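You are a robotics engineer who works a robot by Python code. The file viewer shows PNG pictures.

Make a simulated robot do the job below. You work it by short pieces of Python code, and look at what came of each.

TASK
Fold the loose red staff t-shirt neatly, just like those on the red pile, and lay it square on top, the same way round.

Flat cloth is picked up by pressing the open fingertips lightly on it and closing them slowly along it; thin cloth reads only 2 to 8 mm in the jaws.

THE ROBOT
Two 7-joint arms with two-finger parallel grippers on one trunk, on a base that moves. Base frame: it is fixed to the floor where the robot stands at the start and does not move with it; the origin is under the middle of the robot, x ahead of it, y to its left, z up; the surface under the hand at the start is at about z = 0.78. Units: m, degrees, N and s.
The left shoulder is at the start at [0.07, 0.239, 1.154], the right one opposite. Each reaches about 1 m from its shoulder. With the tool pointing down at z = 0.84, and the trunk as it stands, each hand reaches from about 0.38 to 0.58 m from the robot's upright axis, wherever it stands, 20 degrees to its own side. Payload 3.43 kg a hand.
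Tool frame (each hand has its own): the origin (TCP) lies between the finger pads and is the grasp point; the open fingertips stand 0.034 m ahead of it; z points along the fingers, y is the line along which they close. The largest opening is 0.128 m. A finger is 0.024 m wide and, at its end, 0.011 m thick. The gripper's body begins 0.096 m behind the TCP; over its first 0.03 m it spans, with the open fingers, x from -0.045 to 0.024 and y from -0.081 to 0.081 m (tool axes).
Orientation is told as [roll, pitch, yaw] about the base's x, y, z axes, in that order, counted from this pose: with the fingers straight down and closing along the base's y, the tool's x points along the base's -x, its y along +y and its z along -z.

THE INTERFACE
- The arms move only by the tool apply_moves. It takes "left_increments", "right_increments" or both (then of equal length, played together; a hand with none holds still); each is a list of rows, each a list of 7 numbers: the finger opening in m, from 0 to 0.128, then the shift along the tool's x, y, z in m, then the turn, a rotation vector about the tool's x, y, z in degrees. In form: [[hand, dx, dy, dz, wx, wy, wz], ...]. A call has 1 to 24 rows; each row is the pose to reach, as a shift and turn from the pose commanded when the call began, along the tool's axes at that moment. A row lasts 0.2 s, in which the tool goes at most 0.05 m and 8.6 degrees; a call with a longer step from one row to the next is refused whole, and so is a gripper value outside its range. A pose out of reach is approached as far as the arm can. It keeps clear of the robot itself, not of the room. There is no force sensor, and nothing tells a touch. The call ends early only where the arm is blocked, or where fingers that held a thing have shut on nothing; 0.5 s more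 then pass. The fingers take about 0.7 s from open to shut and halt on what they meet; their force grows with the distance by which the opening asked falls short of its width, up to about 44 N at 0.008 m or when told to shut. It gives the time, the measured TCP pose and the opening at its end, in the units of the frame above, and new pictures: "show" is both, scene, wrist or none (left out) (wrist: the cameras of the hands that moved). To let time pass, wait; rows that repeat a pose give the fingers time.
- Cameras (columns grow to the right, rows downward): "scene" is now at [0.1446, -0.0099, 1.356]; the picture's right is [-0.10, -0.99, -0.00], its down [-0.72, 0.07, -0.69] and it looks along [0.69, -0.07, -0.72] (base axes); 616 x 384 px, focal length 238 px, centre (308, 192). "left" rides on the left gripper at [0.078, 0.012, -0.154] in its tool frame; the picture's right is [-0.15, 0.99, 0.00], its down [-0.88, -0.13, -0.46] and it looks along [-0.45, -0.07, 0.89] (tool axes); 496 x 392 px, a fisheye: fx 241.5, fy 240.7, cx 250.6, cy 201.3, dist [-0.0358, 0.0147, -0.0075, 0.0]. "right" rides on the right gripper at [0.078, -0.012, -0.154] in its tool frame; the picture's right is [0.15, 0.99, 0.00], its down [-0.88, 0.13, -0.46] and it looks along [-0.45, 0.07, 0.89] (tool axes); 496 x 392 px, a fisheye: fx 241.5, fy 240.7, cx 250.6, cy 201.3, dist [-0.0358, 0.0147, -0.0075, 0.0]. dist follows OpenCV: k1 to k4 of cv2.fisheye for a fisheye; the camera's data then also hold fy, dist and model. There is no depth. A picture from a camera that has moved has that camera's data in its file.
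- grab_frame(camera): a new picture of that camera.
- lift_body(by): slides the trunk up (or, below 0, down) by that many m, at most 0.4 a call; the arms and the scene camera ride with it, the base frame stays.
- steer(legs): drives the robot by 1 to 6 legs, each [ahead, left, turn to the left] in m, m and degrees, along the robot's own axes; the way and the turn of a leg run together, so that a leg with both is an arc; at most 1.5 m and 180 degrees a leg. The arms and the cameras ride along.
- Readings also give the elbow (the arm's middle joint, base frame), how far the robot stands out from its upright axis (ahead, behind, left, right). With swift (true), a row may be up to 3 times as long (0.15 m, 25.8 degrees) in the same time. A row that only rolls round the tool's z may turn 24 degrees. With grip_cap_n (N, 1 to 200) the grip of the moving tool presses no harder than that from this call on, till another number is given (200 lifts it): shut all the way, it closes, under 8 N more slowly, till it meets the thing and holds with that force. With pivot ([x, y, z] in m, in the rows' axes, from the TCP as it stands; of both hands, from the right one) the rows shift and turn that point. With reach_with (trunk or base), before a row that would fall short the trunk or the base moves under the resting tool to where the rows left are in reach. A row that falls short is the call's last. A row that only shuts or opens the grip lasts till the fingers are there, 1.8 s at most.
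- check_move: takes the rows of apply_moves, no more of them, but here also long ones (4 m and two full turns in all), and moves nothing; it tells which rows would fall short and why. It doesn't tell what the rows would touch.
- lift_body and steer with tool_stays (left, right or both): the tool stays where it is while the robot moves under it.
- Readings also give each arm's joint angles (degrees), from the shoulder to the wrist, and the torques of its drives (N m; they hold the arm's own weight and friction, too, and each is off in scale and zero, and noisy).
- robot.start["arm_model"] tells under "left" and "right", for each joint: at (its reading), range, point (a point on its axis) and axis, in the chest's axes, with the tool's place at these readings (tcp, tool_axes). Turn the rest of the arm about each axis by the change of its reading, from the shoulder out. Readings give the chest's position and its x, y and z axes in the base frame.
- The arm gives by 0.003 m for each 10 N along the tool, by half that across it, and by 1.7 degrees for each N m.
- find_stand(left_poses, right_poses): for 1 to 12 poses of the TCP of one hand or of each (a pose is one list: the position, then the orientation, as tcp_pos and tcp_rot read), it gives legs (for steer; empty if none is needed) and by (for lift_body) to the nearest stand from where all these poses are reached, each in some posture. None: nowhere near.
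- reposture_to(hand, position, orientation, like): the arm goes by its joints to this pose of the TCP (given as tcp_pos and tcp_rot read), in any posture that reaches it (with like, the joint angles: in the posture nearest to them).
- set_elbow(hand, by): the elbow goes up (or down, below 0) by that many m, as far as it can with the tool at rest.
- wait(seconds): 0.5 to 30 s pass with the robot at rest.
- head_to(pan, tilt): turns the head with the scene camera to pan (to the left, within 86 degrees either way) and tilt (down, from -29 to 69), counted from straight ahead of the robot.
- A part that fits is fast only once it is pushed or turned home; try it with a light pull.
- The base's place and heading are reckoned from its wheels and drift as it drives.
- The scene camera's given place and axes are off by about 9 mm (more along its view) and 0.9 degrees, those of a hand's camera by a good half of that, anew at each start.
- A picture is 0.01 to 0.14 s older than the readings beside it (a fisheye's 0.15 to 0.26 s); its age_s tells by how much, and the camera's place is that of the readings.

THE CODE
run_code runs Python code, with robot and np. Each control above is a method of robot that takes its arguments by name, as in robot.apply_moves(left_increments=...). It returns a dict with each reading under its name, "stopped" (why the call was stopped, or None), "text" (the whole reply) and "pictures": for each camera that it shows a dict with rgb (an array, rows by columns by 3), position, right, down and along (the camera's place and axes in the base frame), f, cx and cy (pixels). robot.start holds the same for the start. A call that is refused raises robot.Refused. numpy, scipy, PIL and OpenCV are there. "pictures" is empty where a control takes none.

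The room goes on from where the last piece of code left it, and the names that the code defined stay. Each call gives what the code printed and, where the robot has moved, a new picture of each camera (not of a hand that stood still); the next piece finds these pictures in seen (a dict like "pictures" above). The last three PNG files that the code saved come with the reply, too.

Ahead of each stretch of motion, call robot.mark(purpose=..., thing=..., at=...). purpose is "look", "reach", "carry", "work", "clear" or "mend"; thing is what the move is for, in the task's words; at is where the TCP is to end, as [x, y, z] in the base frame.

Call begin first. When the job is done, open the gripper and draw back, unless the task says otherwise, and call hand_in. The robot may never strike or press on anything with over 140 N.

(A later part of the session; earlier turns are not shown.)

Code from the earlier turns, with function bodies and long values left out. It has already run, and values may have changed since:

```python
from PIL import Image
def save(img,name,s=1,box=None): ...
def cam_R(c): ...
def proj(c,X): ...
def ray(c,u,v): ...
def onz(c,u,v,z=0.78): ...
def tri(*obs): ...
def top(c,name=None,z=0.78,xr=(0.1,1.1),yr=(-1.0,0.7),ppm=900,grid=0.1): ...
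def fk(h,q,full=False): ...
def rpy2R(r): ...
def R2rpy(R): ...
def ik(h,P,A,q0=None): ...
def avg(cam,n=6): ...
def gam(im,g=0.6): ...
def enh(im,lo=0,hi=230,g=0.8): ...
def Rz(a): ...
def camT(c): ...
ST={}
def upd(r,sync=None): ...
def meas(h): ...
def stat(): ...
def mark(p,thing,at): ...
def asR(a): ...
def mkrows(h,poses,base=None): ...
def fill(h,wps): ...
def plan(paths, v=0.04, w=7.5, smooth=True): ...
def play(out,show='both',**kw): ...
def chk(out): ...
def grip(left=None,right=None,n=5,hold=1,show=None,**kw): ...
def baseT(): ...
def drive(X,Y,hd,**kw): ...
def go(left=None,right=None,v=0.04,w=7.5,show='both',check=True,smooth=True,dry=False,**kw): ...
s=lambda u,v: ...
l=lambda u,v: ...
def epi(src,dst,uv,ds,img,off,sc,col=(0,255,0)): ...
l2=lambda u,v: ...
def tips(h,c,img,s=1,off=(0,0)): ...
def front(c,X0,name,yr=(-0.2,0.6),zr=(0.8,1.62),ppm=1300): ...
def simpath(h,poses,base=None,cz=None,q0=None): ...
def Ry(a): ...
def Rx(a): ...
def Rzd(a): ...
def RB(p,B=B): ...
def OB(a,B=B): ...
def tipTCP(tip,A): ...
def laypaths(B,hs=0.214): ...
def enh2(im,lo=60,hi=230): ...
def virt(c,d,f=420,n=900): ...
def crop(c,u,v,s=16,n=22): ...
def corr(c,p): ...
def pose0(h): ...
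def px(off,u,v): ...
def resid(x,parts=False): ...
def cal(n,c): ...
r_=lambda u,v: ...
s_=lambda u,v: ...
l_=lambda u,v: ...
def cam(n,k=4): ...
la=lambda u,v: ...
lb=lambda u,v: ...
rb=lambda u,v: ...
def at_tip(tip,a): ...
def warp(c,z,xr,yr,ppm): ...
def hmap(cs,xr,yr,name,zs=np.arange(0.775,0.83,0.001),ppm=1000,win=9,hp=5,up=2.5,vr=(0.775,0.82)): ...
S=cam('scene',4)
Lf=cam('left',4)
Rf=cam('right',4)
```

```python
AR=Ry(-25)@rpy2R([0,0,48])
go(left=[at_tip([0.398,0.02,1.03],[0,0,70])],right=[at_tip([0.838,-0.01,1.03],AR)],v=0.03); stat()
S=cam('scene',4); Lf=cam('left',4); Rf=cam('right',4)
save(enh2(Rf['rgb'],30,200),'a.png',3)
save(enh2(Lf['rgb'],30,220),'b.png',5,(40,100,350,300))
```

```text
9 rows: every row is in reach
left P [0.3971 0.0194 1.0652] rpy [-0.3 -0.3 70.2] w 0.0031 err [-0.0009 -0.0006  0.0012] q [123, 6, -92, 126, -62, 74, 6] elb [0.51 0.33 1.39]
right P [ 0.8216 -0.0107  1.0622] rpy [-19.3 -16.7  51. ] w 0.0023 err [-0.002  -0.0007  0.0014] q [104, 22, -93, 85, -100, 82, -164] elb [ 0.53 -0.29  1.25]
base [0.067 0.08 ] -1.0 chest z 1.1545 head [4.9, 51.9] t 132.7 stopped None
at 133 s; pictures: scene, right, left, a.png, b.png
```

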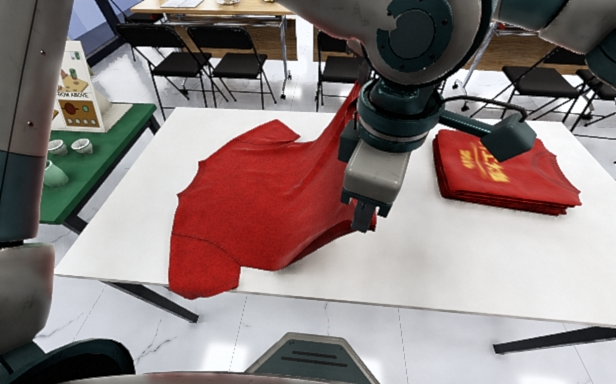

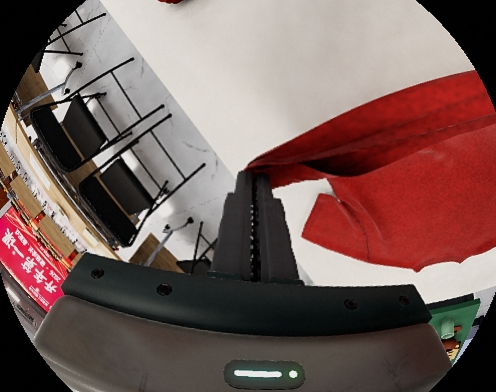

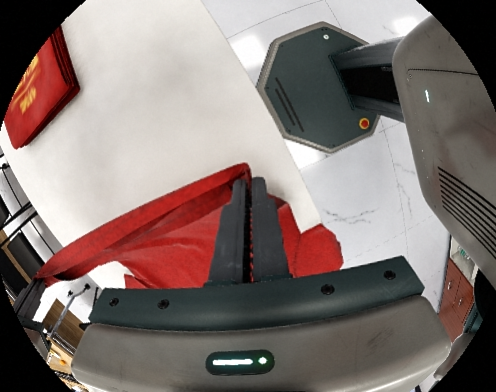

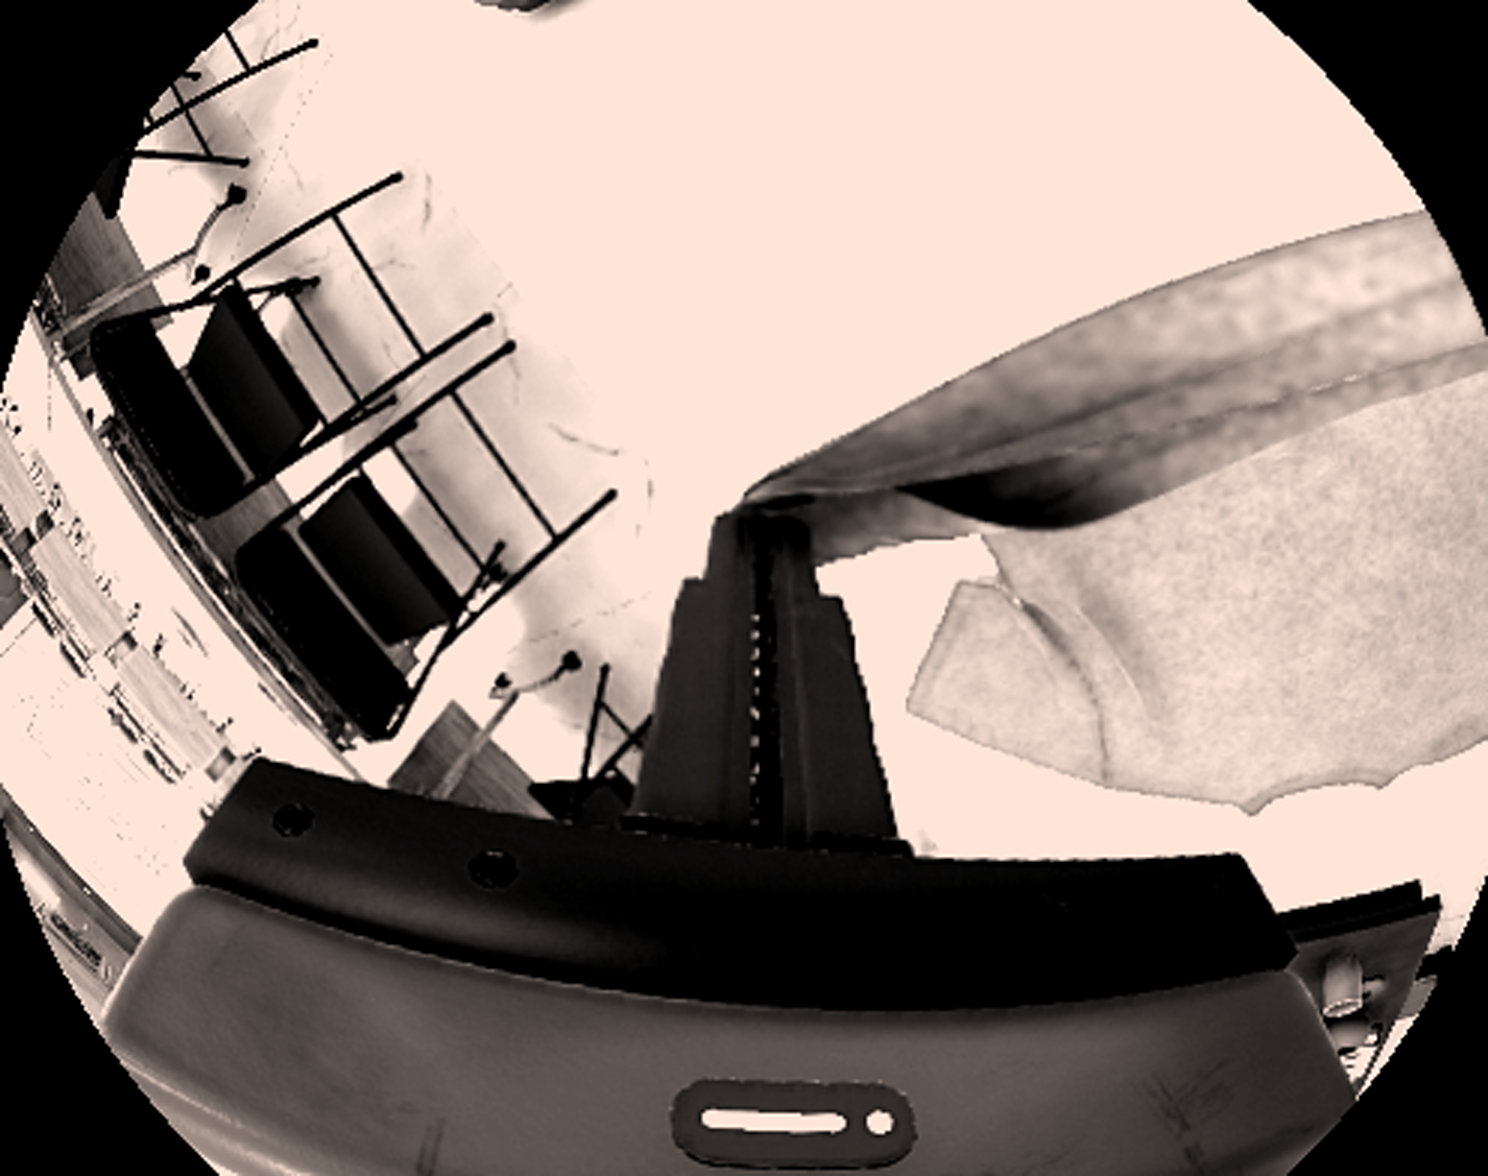

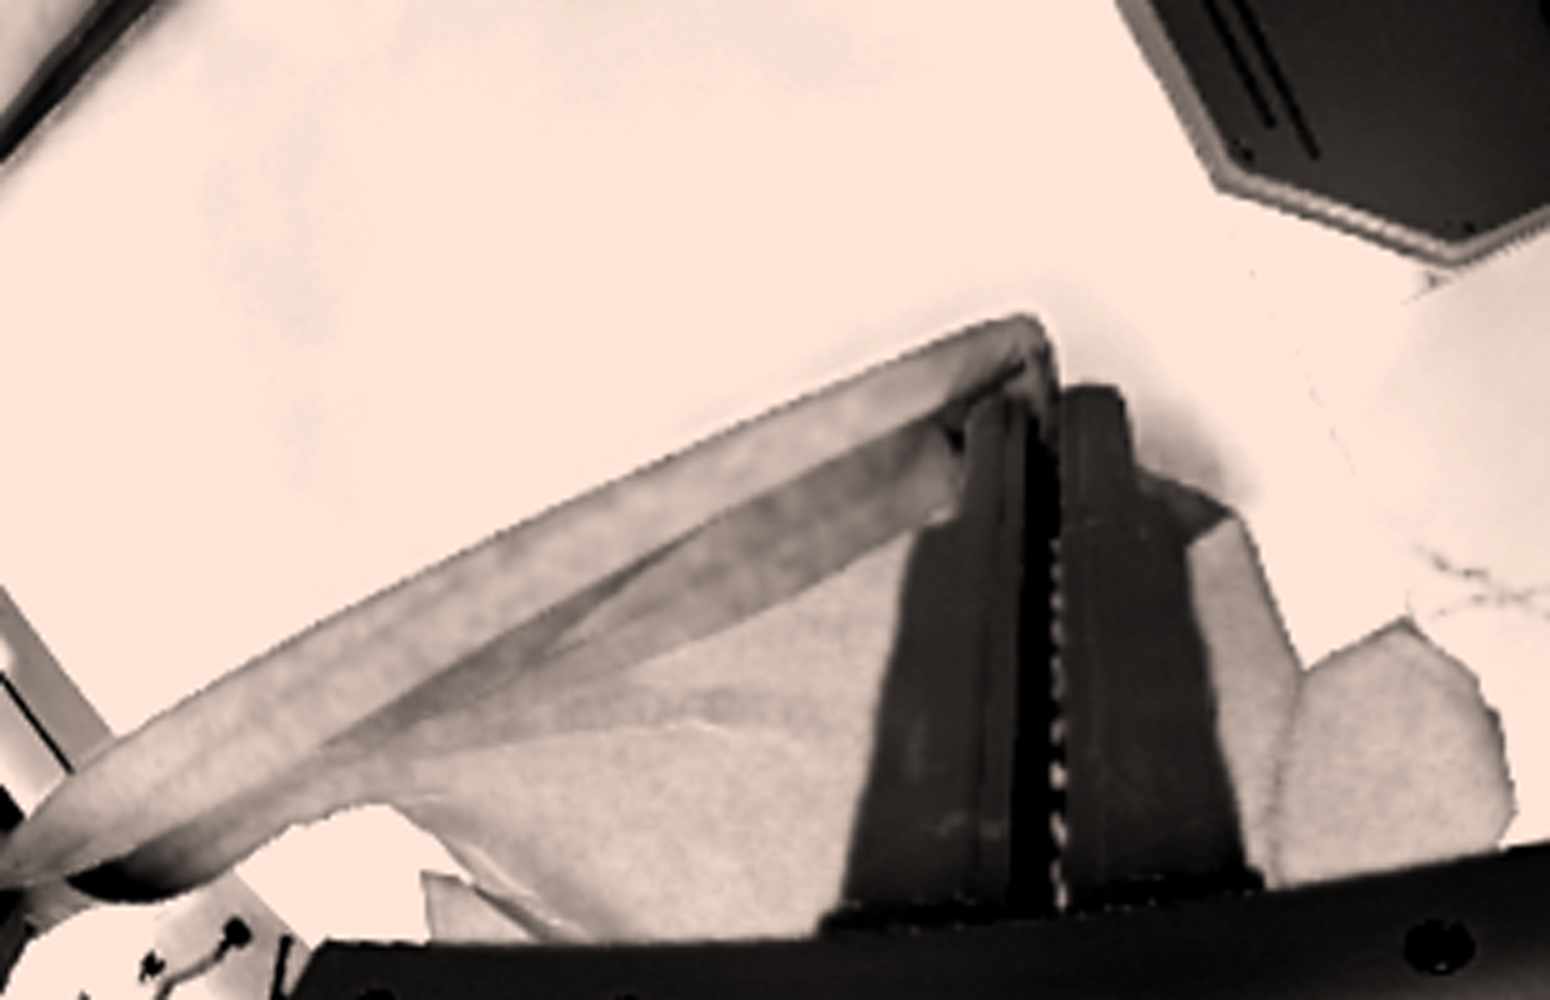

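```python
mark('work','hem of the t-shirt',[0.40,-0.14,0.83])
AL=lambda r:Rx(r)@rpy2R([0,0,75]); AR=lambda r,p:Rx(r)@Ry(p)@rpy2R([0,0,48])
kw=dict(left=[at_tip([0.398,-0.06,0.975],AL(5)),at_tip([0.40,-0.12,0.885],AL(8)),at_tip([0.402,-0.14,0.80],AL(8))],
   right=[at_tip([0.838,-0.085,0.975],AR(15,-22)),at_tip([0.84,-0.14,0.885],AR(28,-20)),at_tip([0.842,-0.16,0.802],AR(32,-18))],v=0.03)
go(**kw); stat()
S=cam('scene',4); Lf=cam('left',4); Rf=cam('right',4)
save(enh2(Rf['rgb'],30,200),'a.png',2.5)
save(enh2(Lf['rgb'],30,220),'b.png',2.5)
top(S,'c.png',z=0.783,xr=(0.3,1.05),yr=(-0.3,0.6),ppm=1400)
```

```text
10 rows: right hand would fall short: row 4, 5, 6, 7, 8, 9, 10 (row 4: joint 7 at its end (1 is at the shoulder); short by 0.017 m and 2.0 degrees; another posture of the arm reaches the last pose; with reach_with the robot looks for a place from which the rows are in reach)
Traceback (most recent call last):
  File "code51", line 6, in <module>
    go(**kw); stat()
    ~~^^^^^^
  File "code12", line 6, in go
    raise RuntimeError('NOT MOVED')
RuntimeError: NOT MOVED
at 133 s; pictures: scene
```

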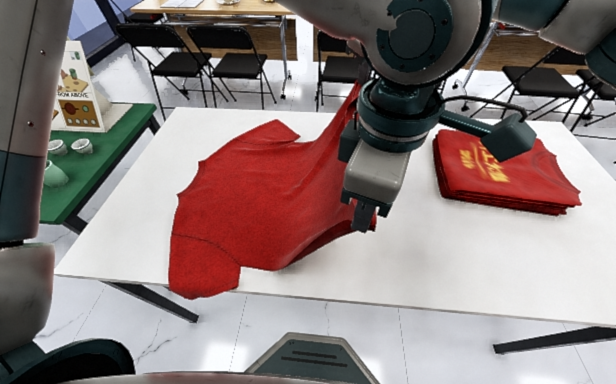

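```python
AR=lambda r,p,y:Rx(r)@Ry(p)@rpy2R([0,0,y])
kw=dict(left=[at_tip([0.398,-0.06,0.975],AL(5)),at_tip([0.40,-0.12,0.885],AL(8)),at_tip([0.402,-0.14,0.80],AL(8))],
   right=[at_tip([0.838,-0.085,0.975],AR(15,-22,38)),at_tip([0.84,-0.14,0.885],AR(26,-20,30)),at_tip([0.842,-0.16,0.802],AR(30,-18,28))],v=0.03)
go(**kw); stat()
S=cam('scene',4); Lf=cam('left',4); Rf=cam('right',4)
save(enh2(Rf['rgb'],30,200),'a.png',2.5)
save(enh2(Lf['rgb'],30,220),'b.png',2.5)
top(S,'c.png',z=0.783,xr=(0.3,1.05),yr=(-0.3,0.6),ppm=1400)
```

```text
10 rows: right hand would fall short: row 9, 10 (row 9: joint 7 at its end (1 is at the shoulder); short by 0.015 m and 1.0 degrees; another posture of the arm reaches the last pose; with reach_with the robot looks for a place from which the rows are in reach)
Traceback (most recent call last):
  File "code52", line 5, in <module>
    go(**kw); stat()
    ~~^^^^^^
  File "code12", line 6, in go
    raise RuntimeError('NOT MOVED')
RuntimeError: NOT MOVED
at 133 s; pictures: scene
```

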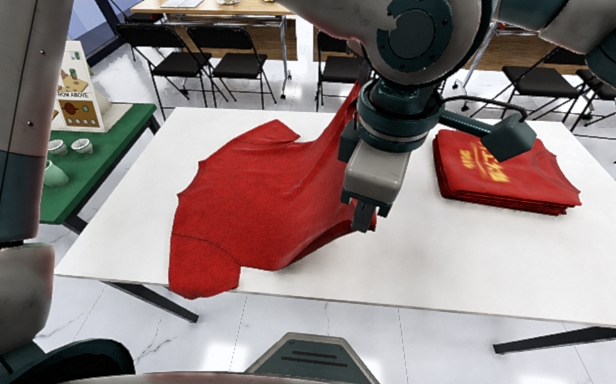

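```python
kw['right']=[at_tip([0.838,-0.085,0.975],AR(15,-22,36)),at_tip([0.84,-0.14,0.885],AR(25,-22,25)),at_tip([0.842,-0.16,0.802],AR(28,-22,20))]
go(**kw); stat()
S=cam('scene',4); Lf=cam('left',4); Rf=cam('right',4)
save(enh2(Rf['rgb'],30,200),'a.png',2.5)
save(enh2(Lf['rgb'],30,220),'b.png',2.5)
top(S,'c.png',z=0.783,xr=(0.3,1.05),yr=(-0.3,0.6),ppm=1400)
```

```text
10 rows: every row is in reach
left P [ 0.4012 -0.1447  0.8341] rpy [ 2.2 -7.8 75. ] w 0.0031 err [-0.0008  0.0001  0.0004] q [97, -23, -108, 96, -82, 75, 13] elb [0.52 0.12 1.19]
right P [ 0.8281 -0.1753  0.8311] rpy [ 21.9 -28.3   8.9] w 0.0023 err [-0.0011 -0.0005  0.0013] q [75, 46, -85, 82, -90, 49, -163] elb [ 0.45 -0.45  1.08]
base [0.067 0.08 ] -1.0 chest z 1.154 head [4.9, 51.9] t 135.7 stopped None
at 136 s; pictures: scene, right, left, a.png, b.png, c.png
```

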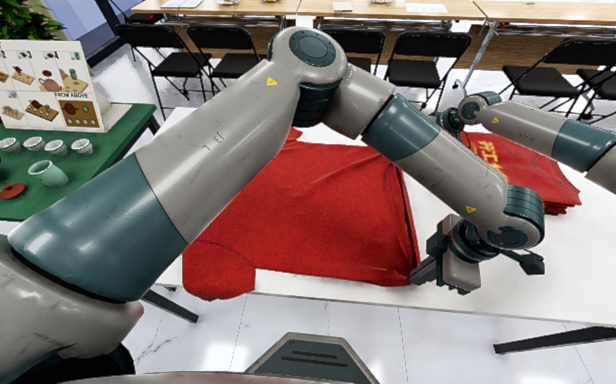

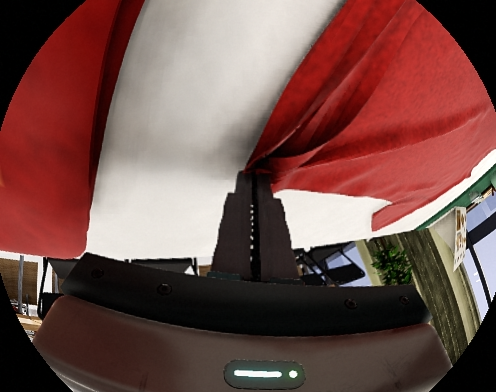

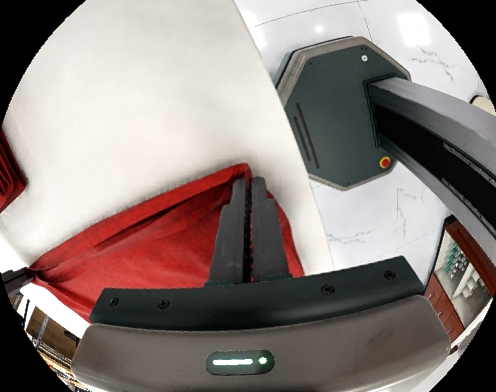

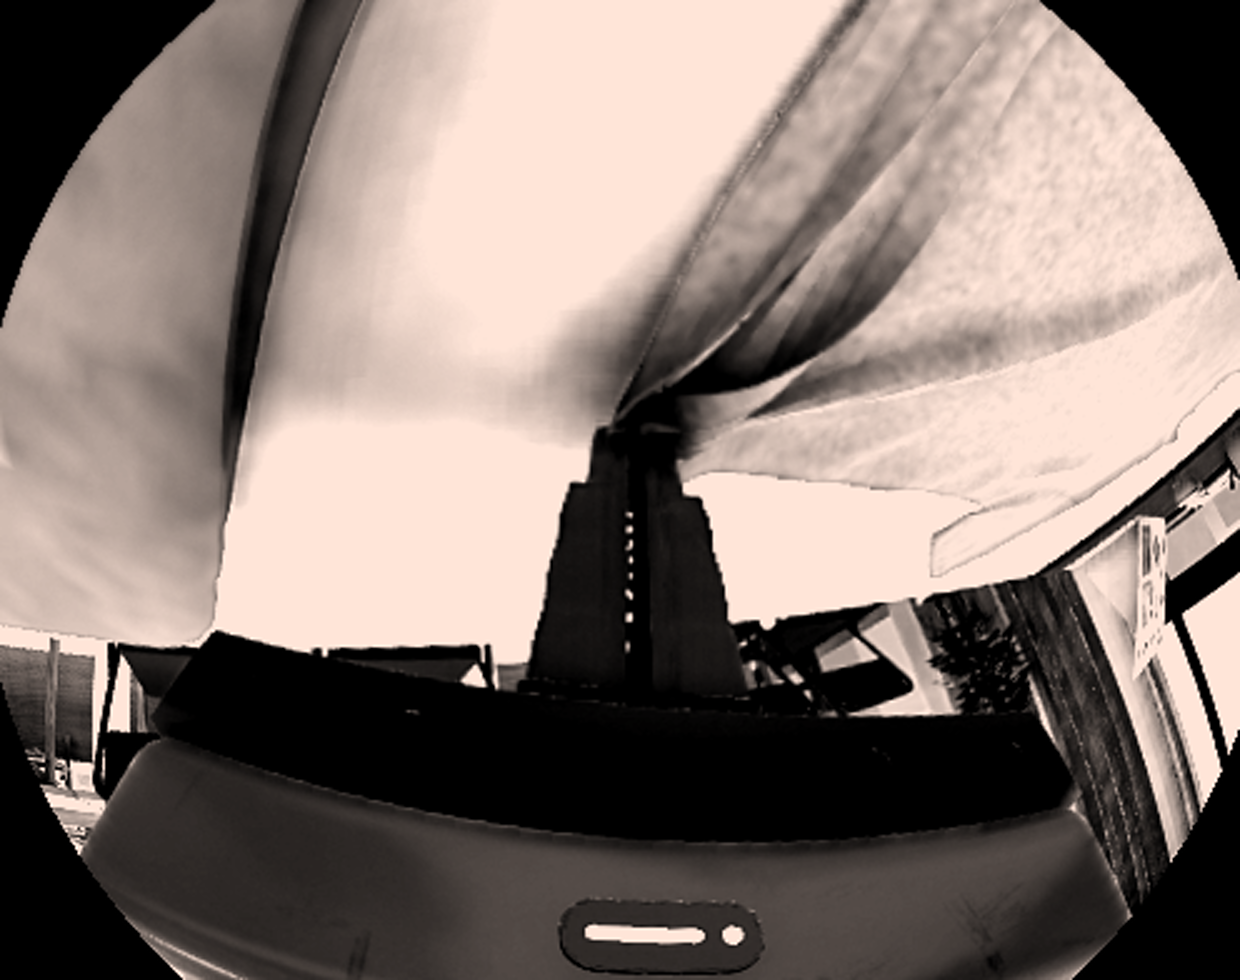

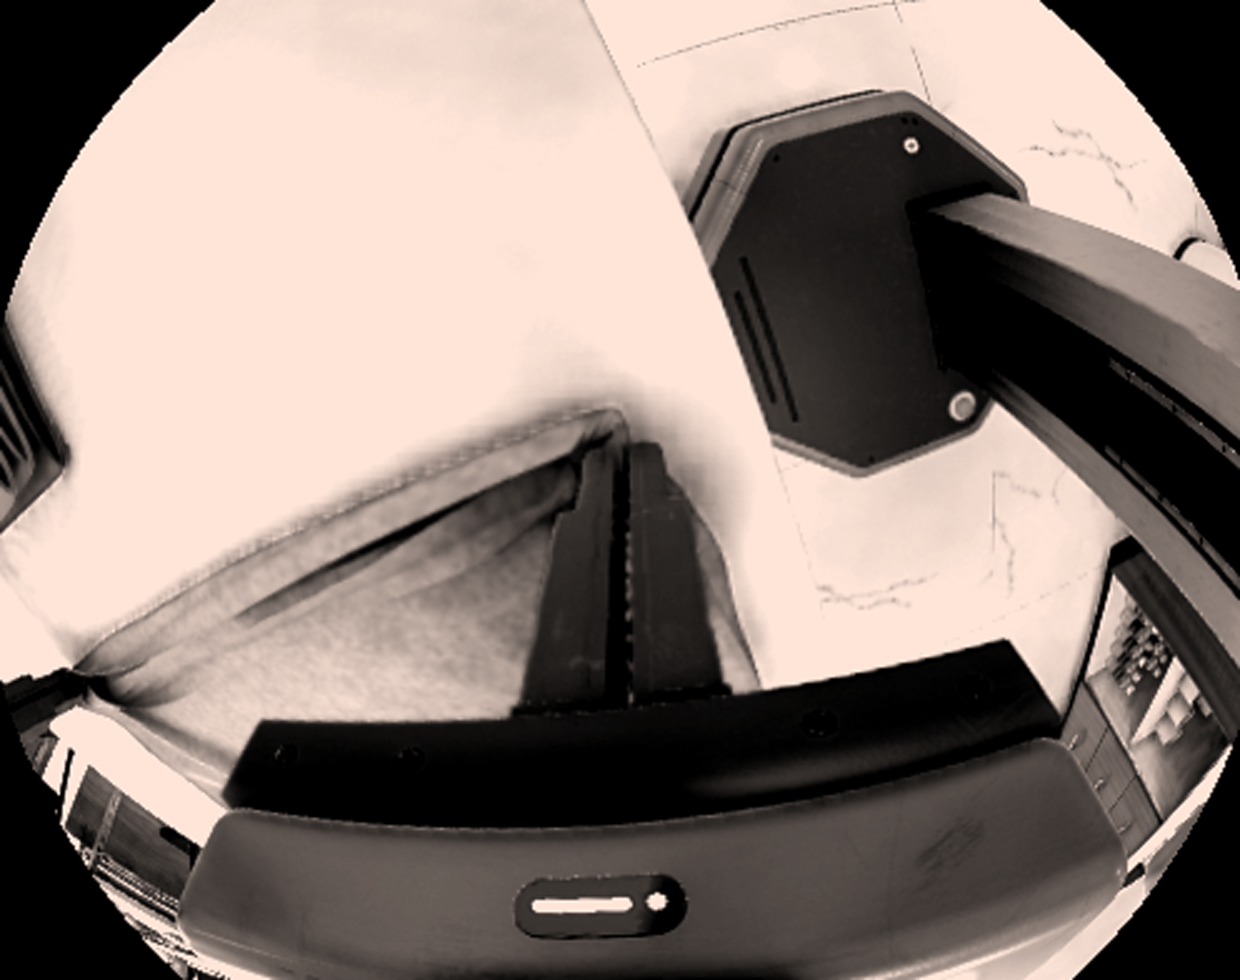

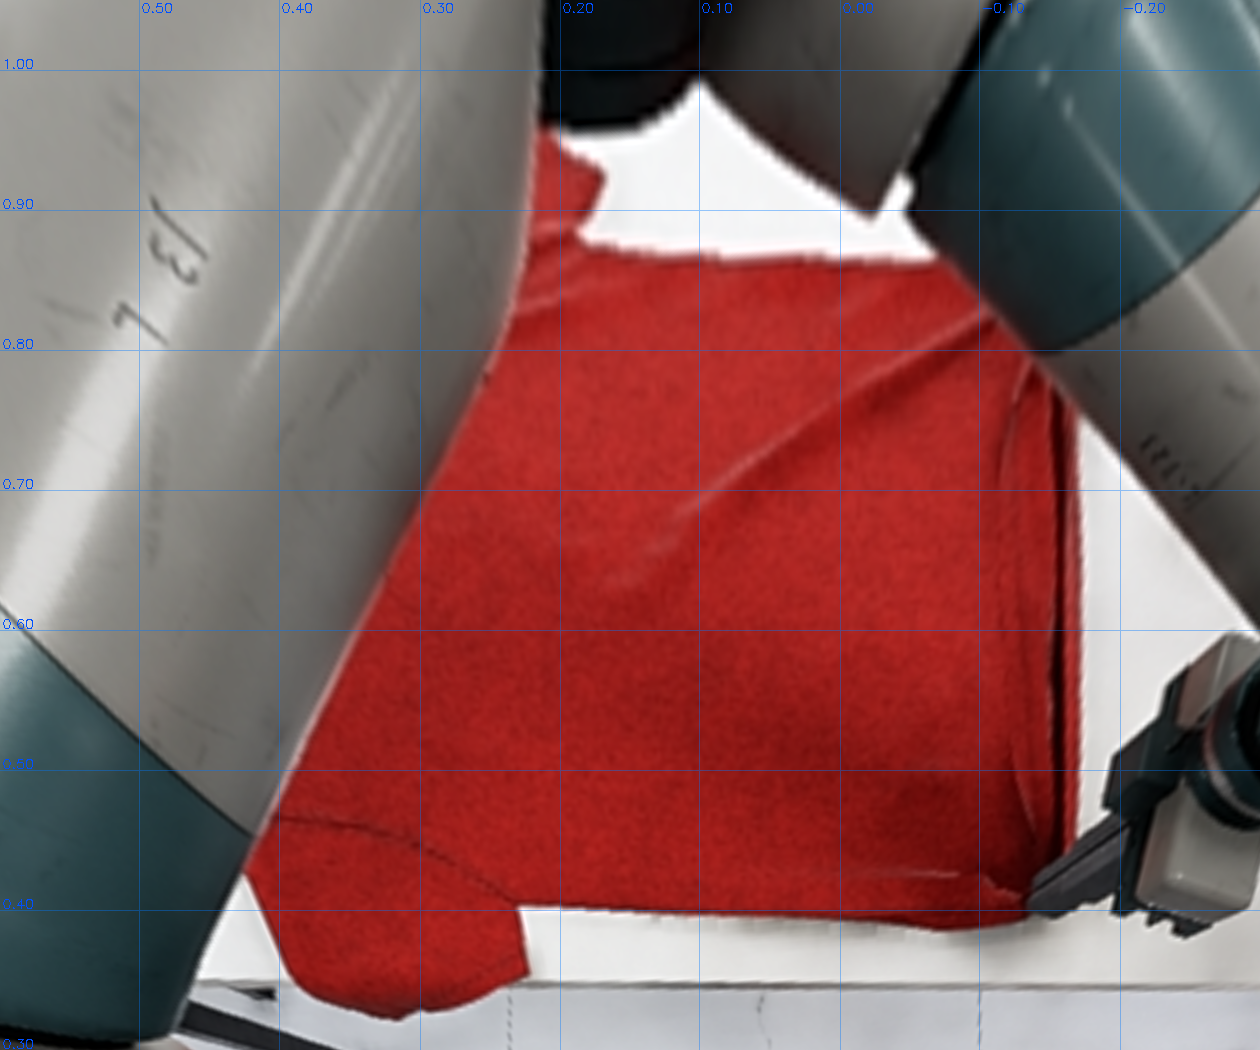

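```python
mark('clear','hem of the t-shirt',[0.5,0.3,1.0])
grip(left=0.022,right=0.022,n=2,hold=1)
go(left=[at_tip([0.402,-0.145,0.85],AL(3)),at_tip([0.45,-0.02,0.94],[0,0,70]),at_tip([0.47,0.33,0.96],[0,0,70])+(0.05,)],
   right=[at_tip([0.835,-0.175,0.85],AR(24,-20,20)),at_tip([0.78,-0.19,0.92],AR(10,-10,15)),at_tip([0.68,-0.20,0.95],[0,0,10])+(0.05,)],v=0.04); stat()
S=cam('scene',6); Lf=cam('left',4); Rf=cam('right',6)
save(enh2(Rf['rgb'],30,200),'a.png',3)
top(S,'c.png',z=0.783,xr=(0.3,1.05),yr=(-0.3,0.6),ppm=1400)
```

```text
15 rows: every row is in reach
left P [0.4685 0.3302 0.995 ] rpy [ 0.  -0.1 69.9] w 0.0499 err [-0.0015  0.0002  0.001 ] q [111, 58, -99, 141, -76, 87, -27] elb [0.39 0.66 1.24]
right P [ 0.6789 -0.2     0.9853] rpy [ 0.  -0.3 10. ] w 0.0504 err [-0.0011 -0.      0.0013] q [99, 46, -92, 101, -84, 93, -136] elb [ 0.45 -0.45  1.2 ]
base [0.067 0.08 ] -1.0 chest z 1.1547 head [4.9, 51.9] t 151.0 stopped None
at 151 s; pictures: scene, right, left, a.png, c.png
```

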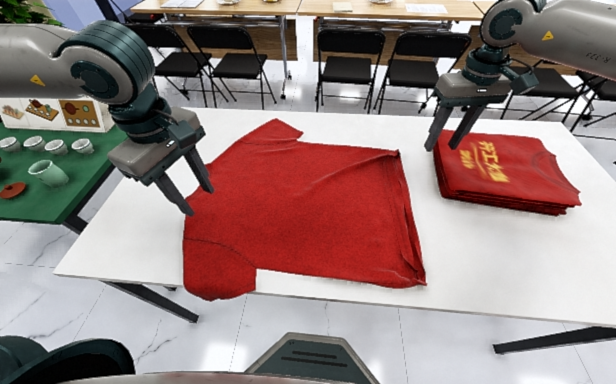

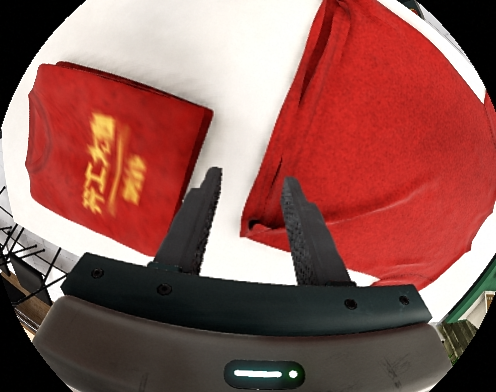

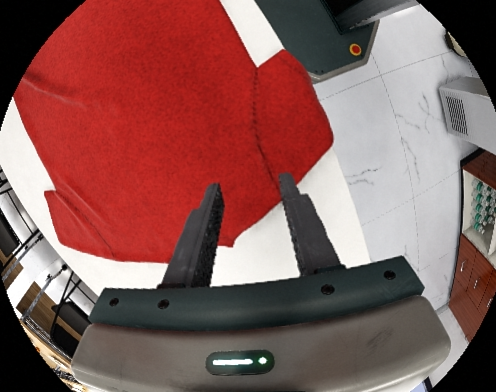

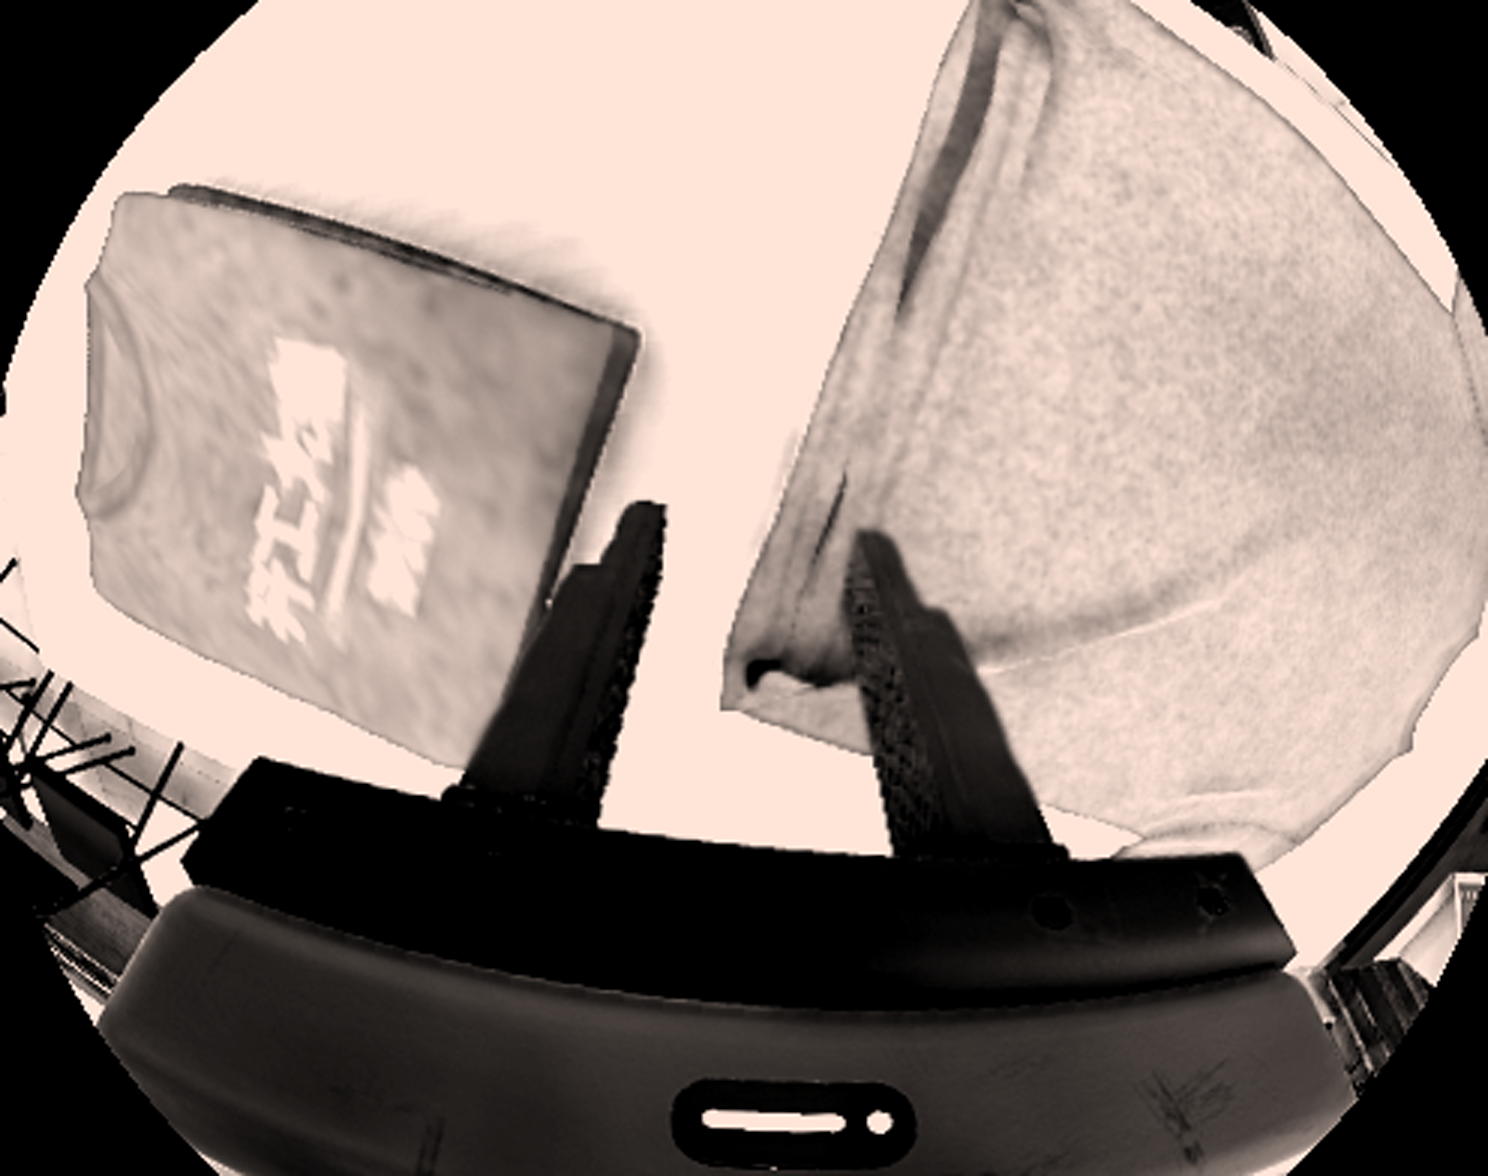

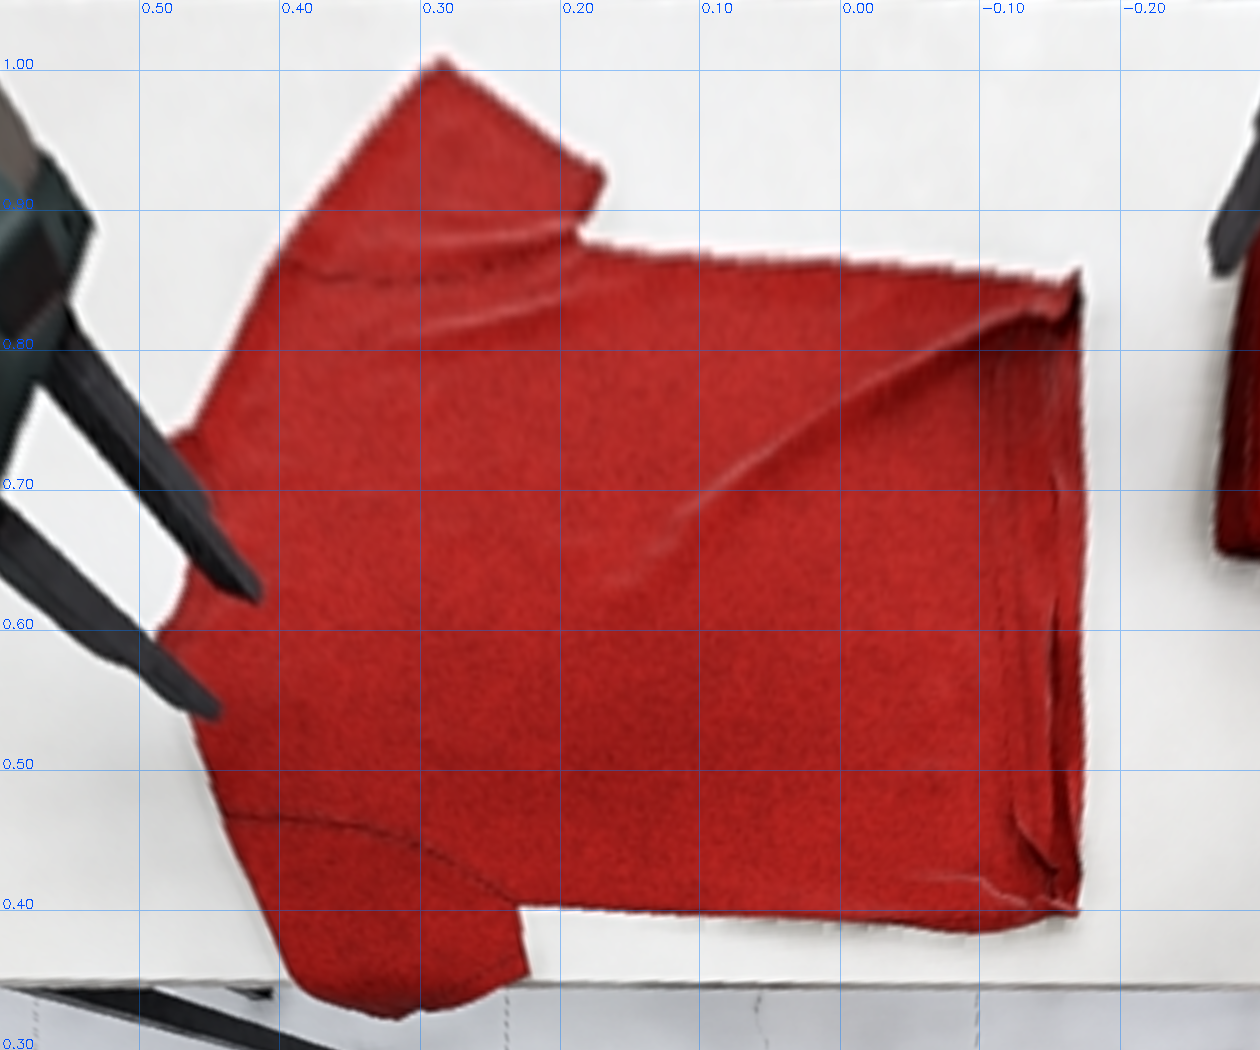

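```python
Z,Q=hmap([Rf,S],(0.58,0.98),(-0.68,-0.24),'a.png',zs=np.arange(0.80,0.86,0.001),vr=(0.8,0.86),up=2.8,win=10,hp=7)
Image.fromarray(enh2(np.hstack([top(c,z=0.787,xr=(0.36,0.88),yr=(-0.2,-0.05),ppm=2600,grid=0.05) for c in (Rf,S)]),40,210)).save('b.png')
Image.fromarray(gam(np.hstack([top(c,z=0.825,xr=(0.58,0.98),yr=(-0.68,-0.24),ppm=1700,grid=0.05) for c in (Rf,S)]),0.7)).save('c.png')
```

```text
at 151 s; pictures: a.png, b.png, c.png
```

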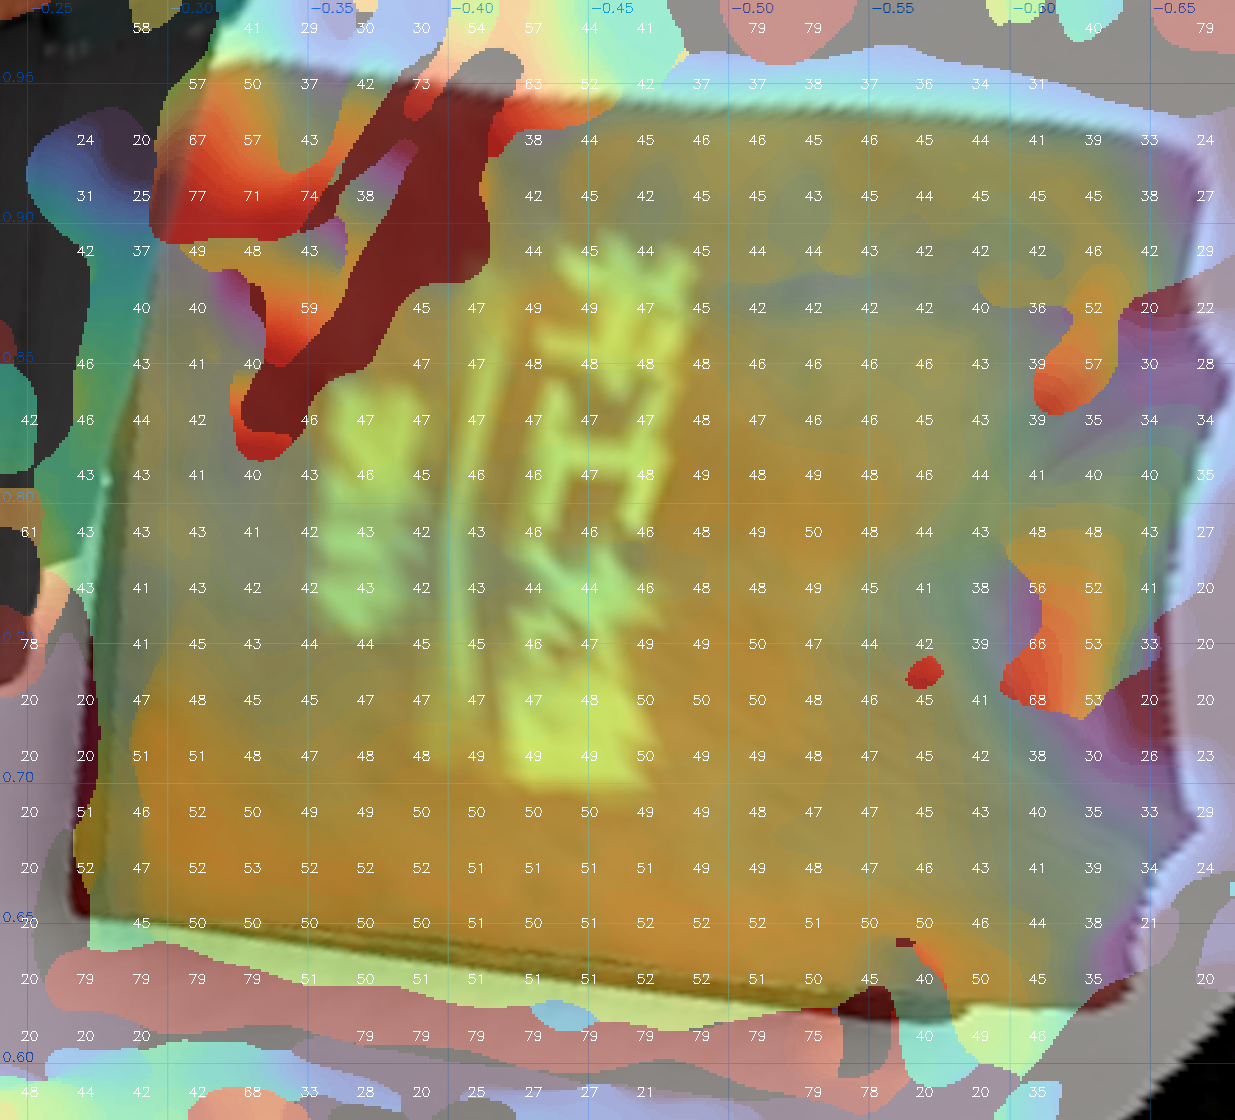

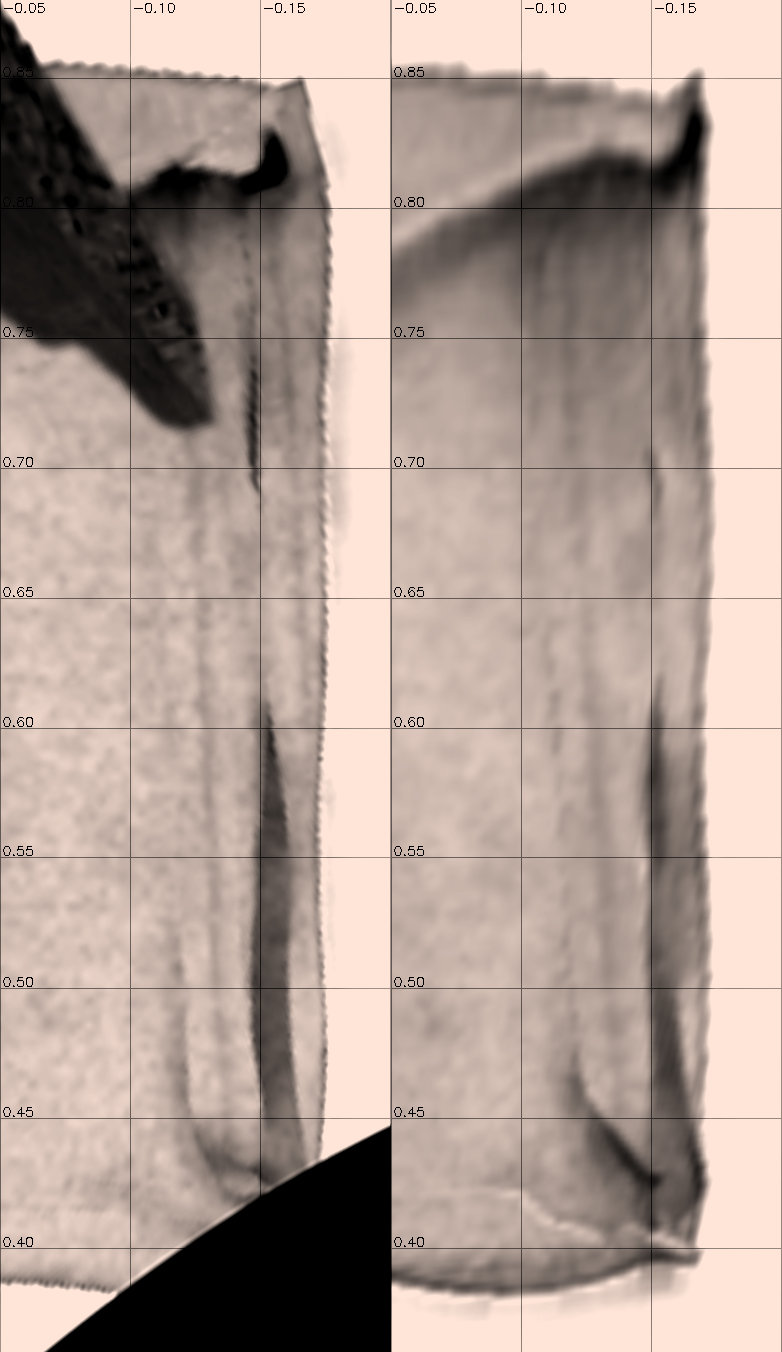

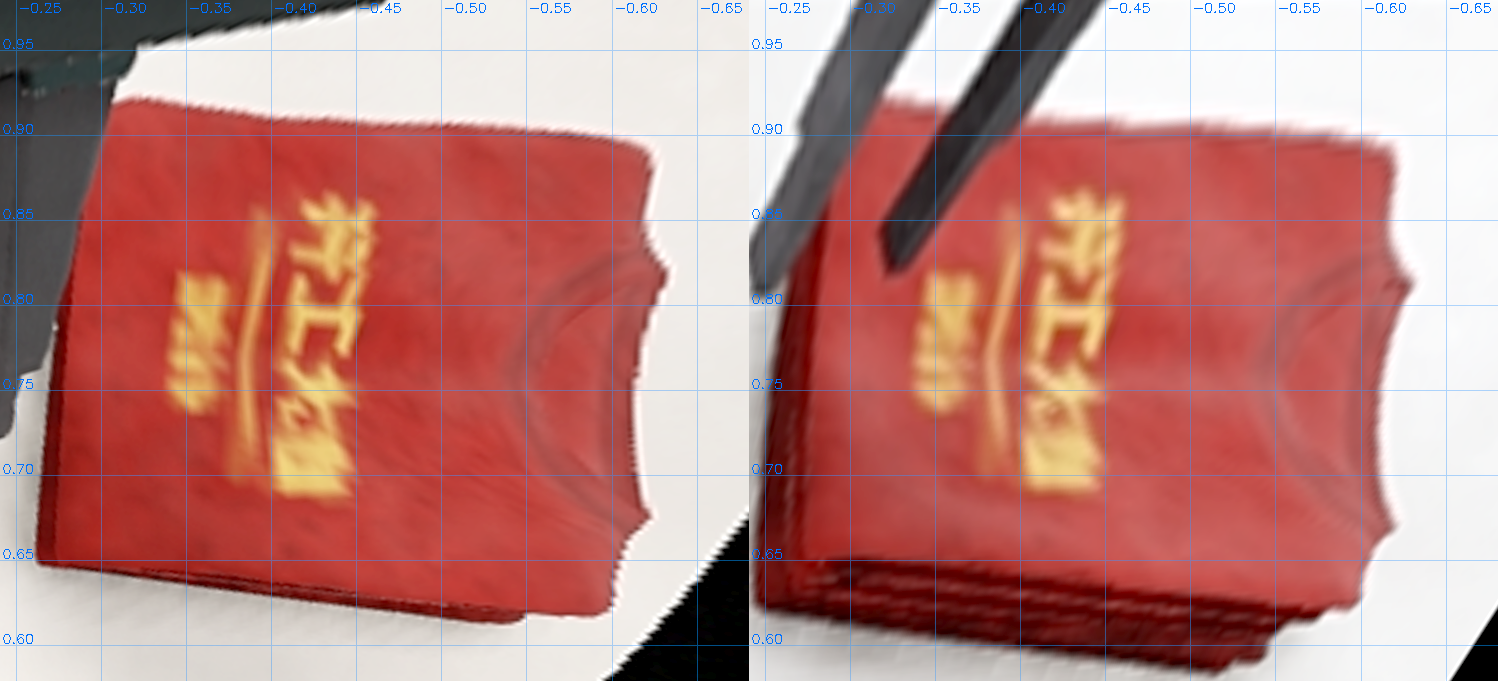

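```python
mark('reach','turned-up hem',[0.62,-0.09,0.82])
go(right=[at_tip([0.62,-0.085,0.84],[0,0,-92])+(0.128,)],v=0.04,w=8); stat()
Rg=cam('right',6)
Z,Q=hmap([Rg,Rf],(0.42,0.84),(-0.2,-0.02),'a.png',up=3.2,win=5,hp=4)
save(enh2(Rg['rgb'],30,200),'b.png',3)
```

```text
13 rows: every row is in reach
left P [0.4683 0.3304 0.9951] rpy [ 0.   0.  69.9] w 0.0499 err [-0.0017  0.0004  0.0011] q [111, 57, -98, 141, -76, 87, -27] elb [0.39 0.66 1.24]
right P [ 0.6191 -0.0843  0.8751] rpy [  0.3   0.  -91.9] w 0.1279 err [-0.0009  0.0007  0.0011] q [91, 37, -98, 113, -93, 83, -13] elb [ 0.49 -0.4   1.15]
base [0.067 0.08 ] -1.0 chest z 1.1544 head [4.9, 51.9] t 154.2 stopped None
at 154 s; pictures: scene, right, a.png, b.png
```

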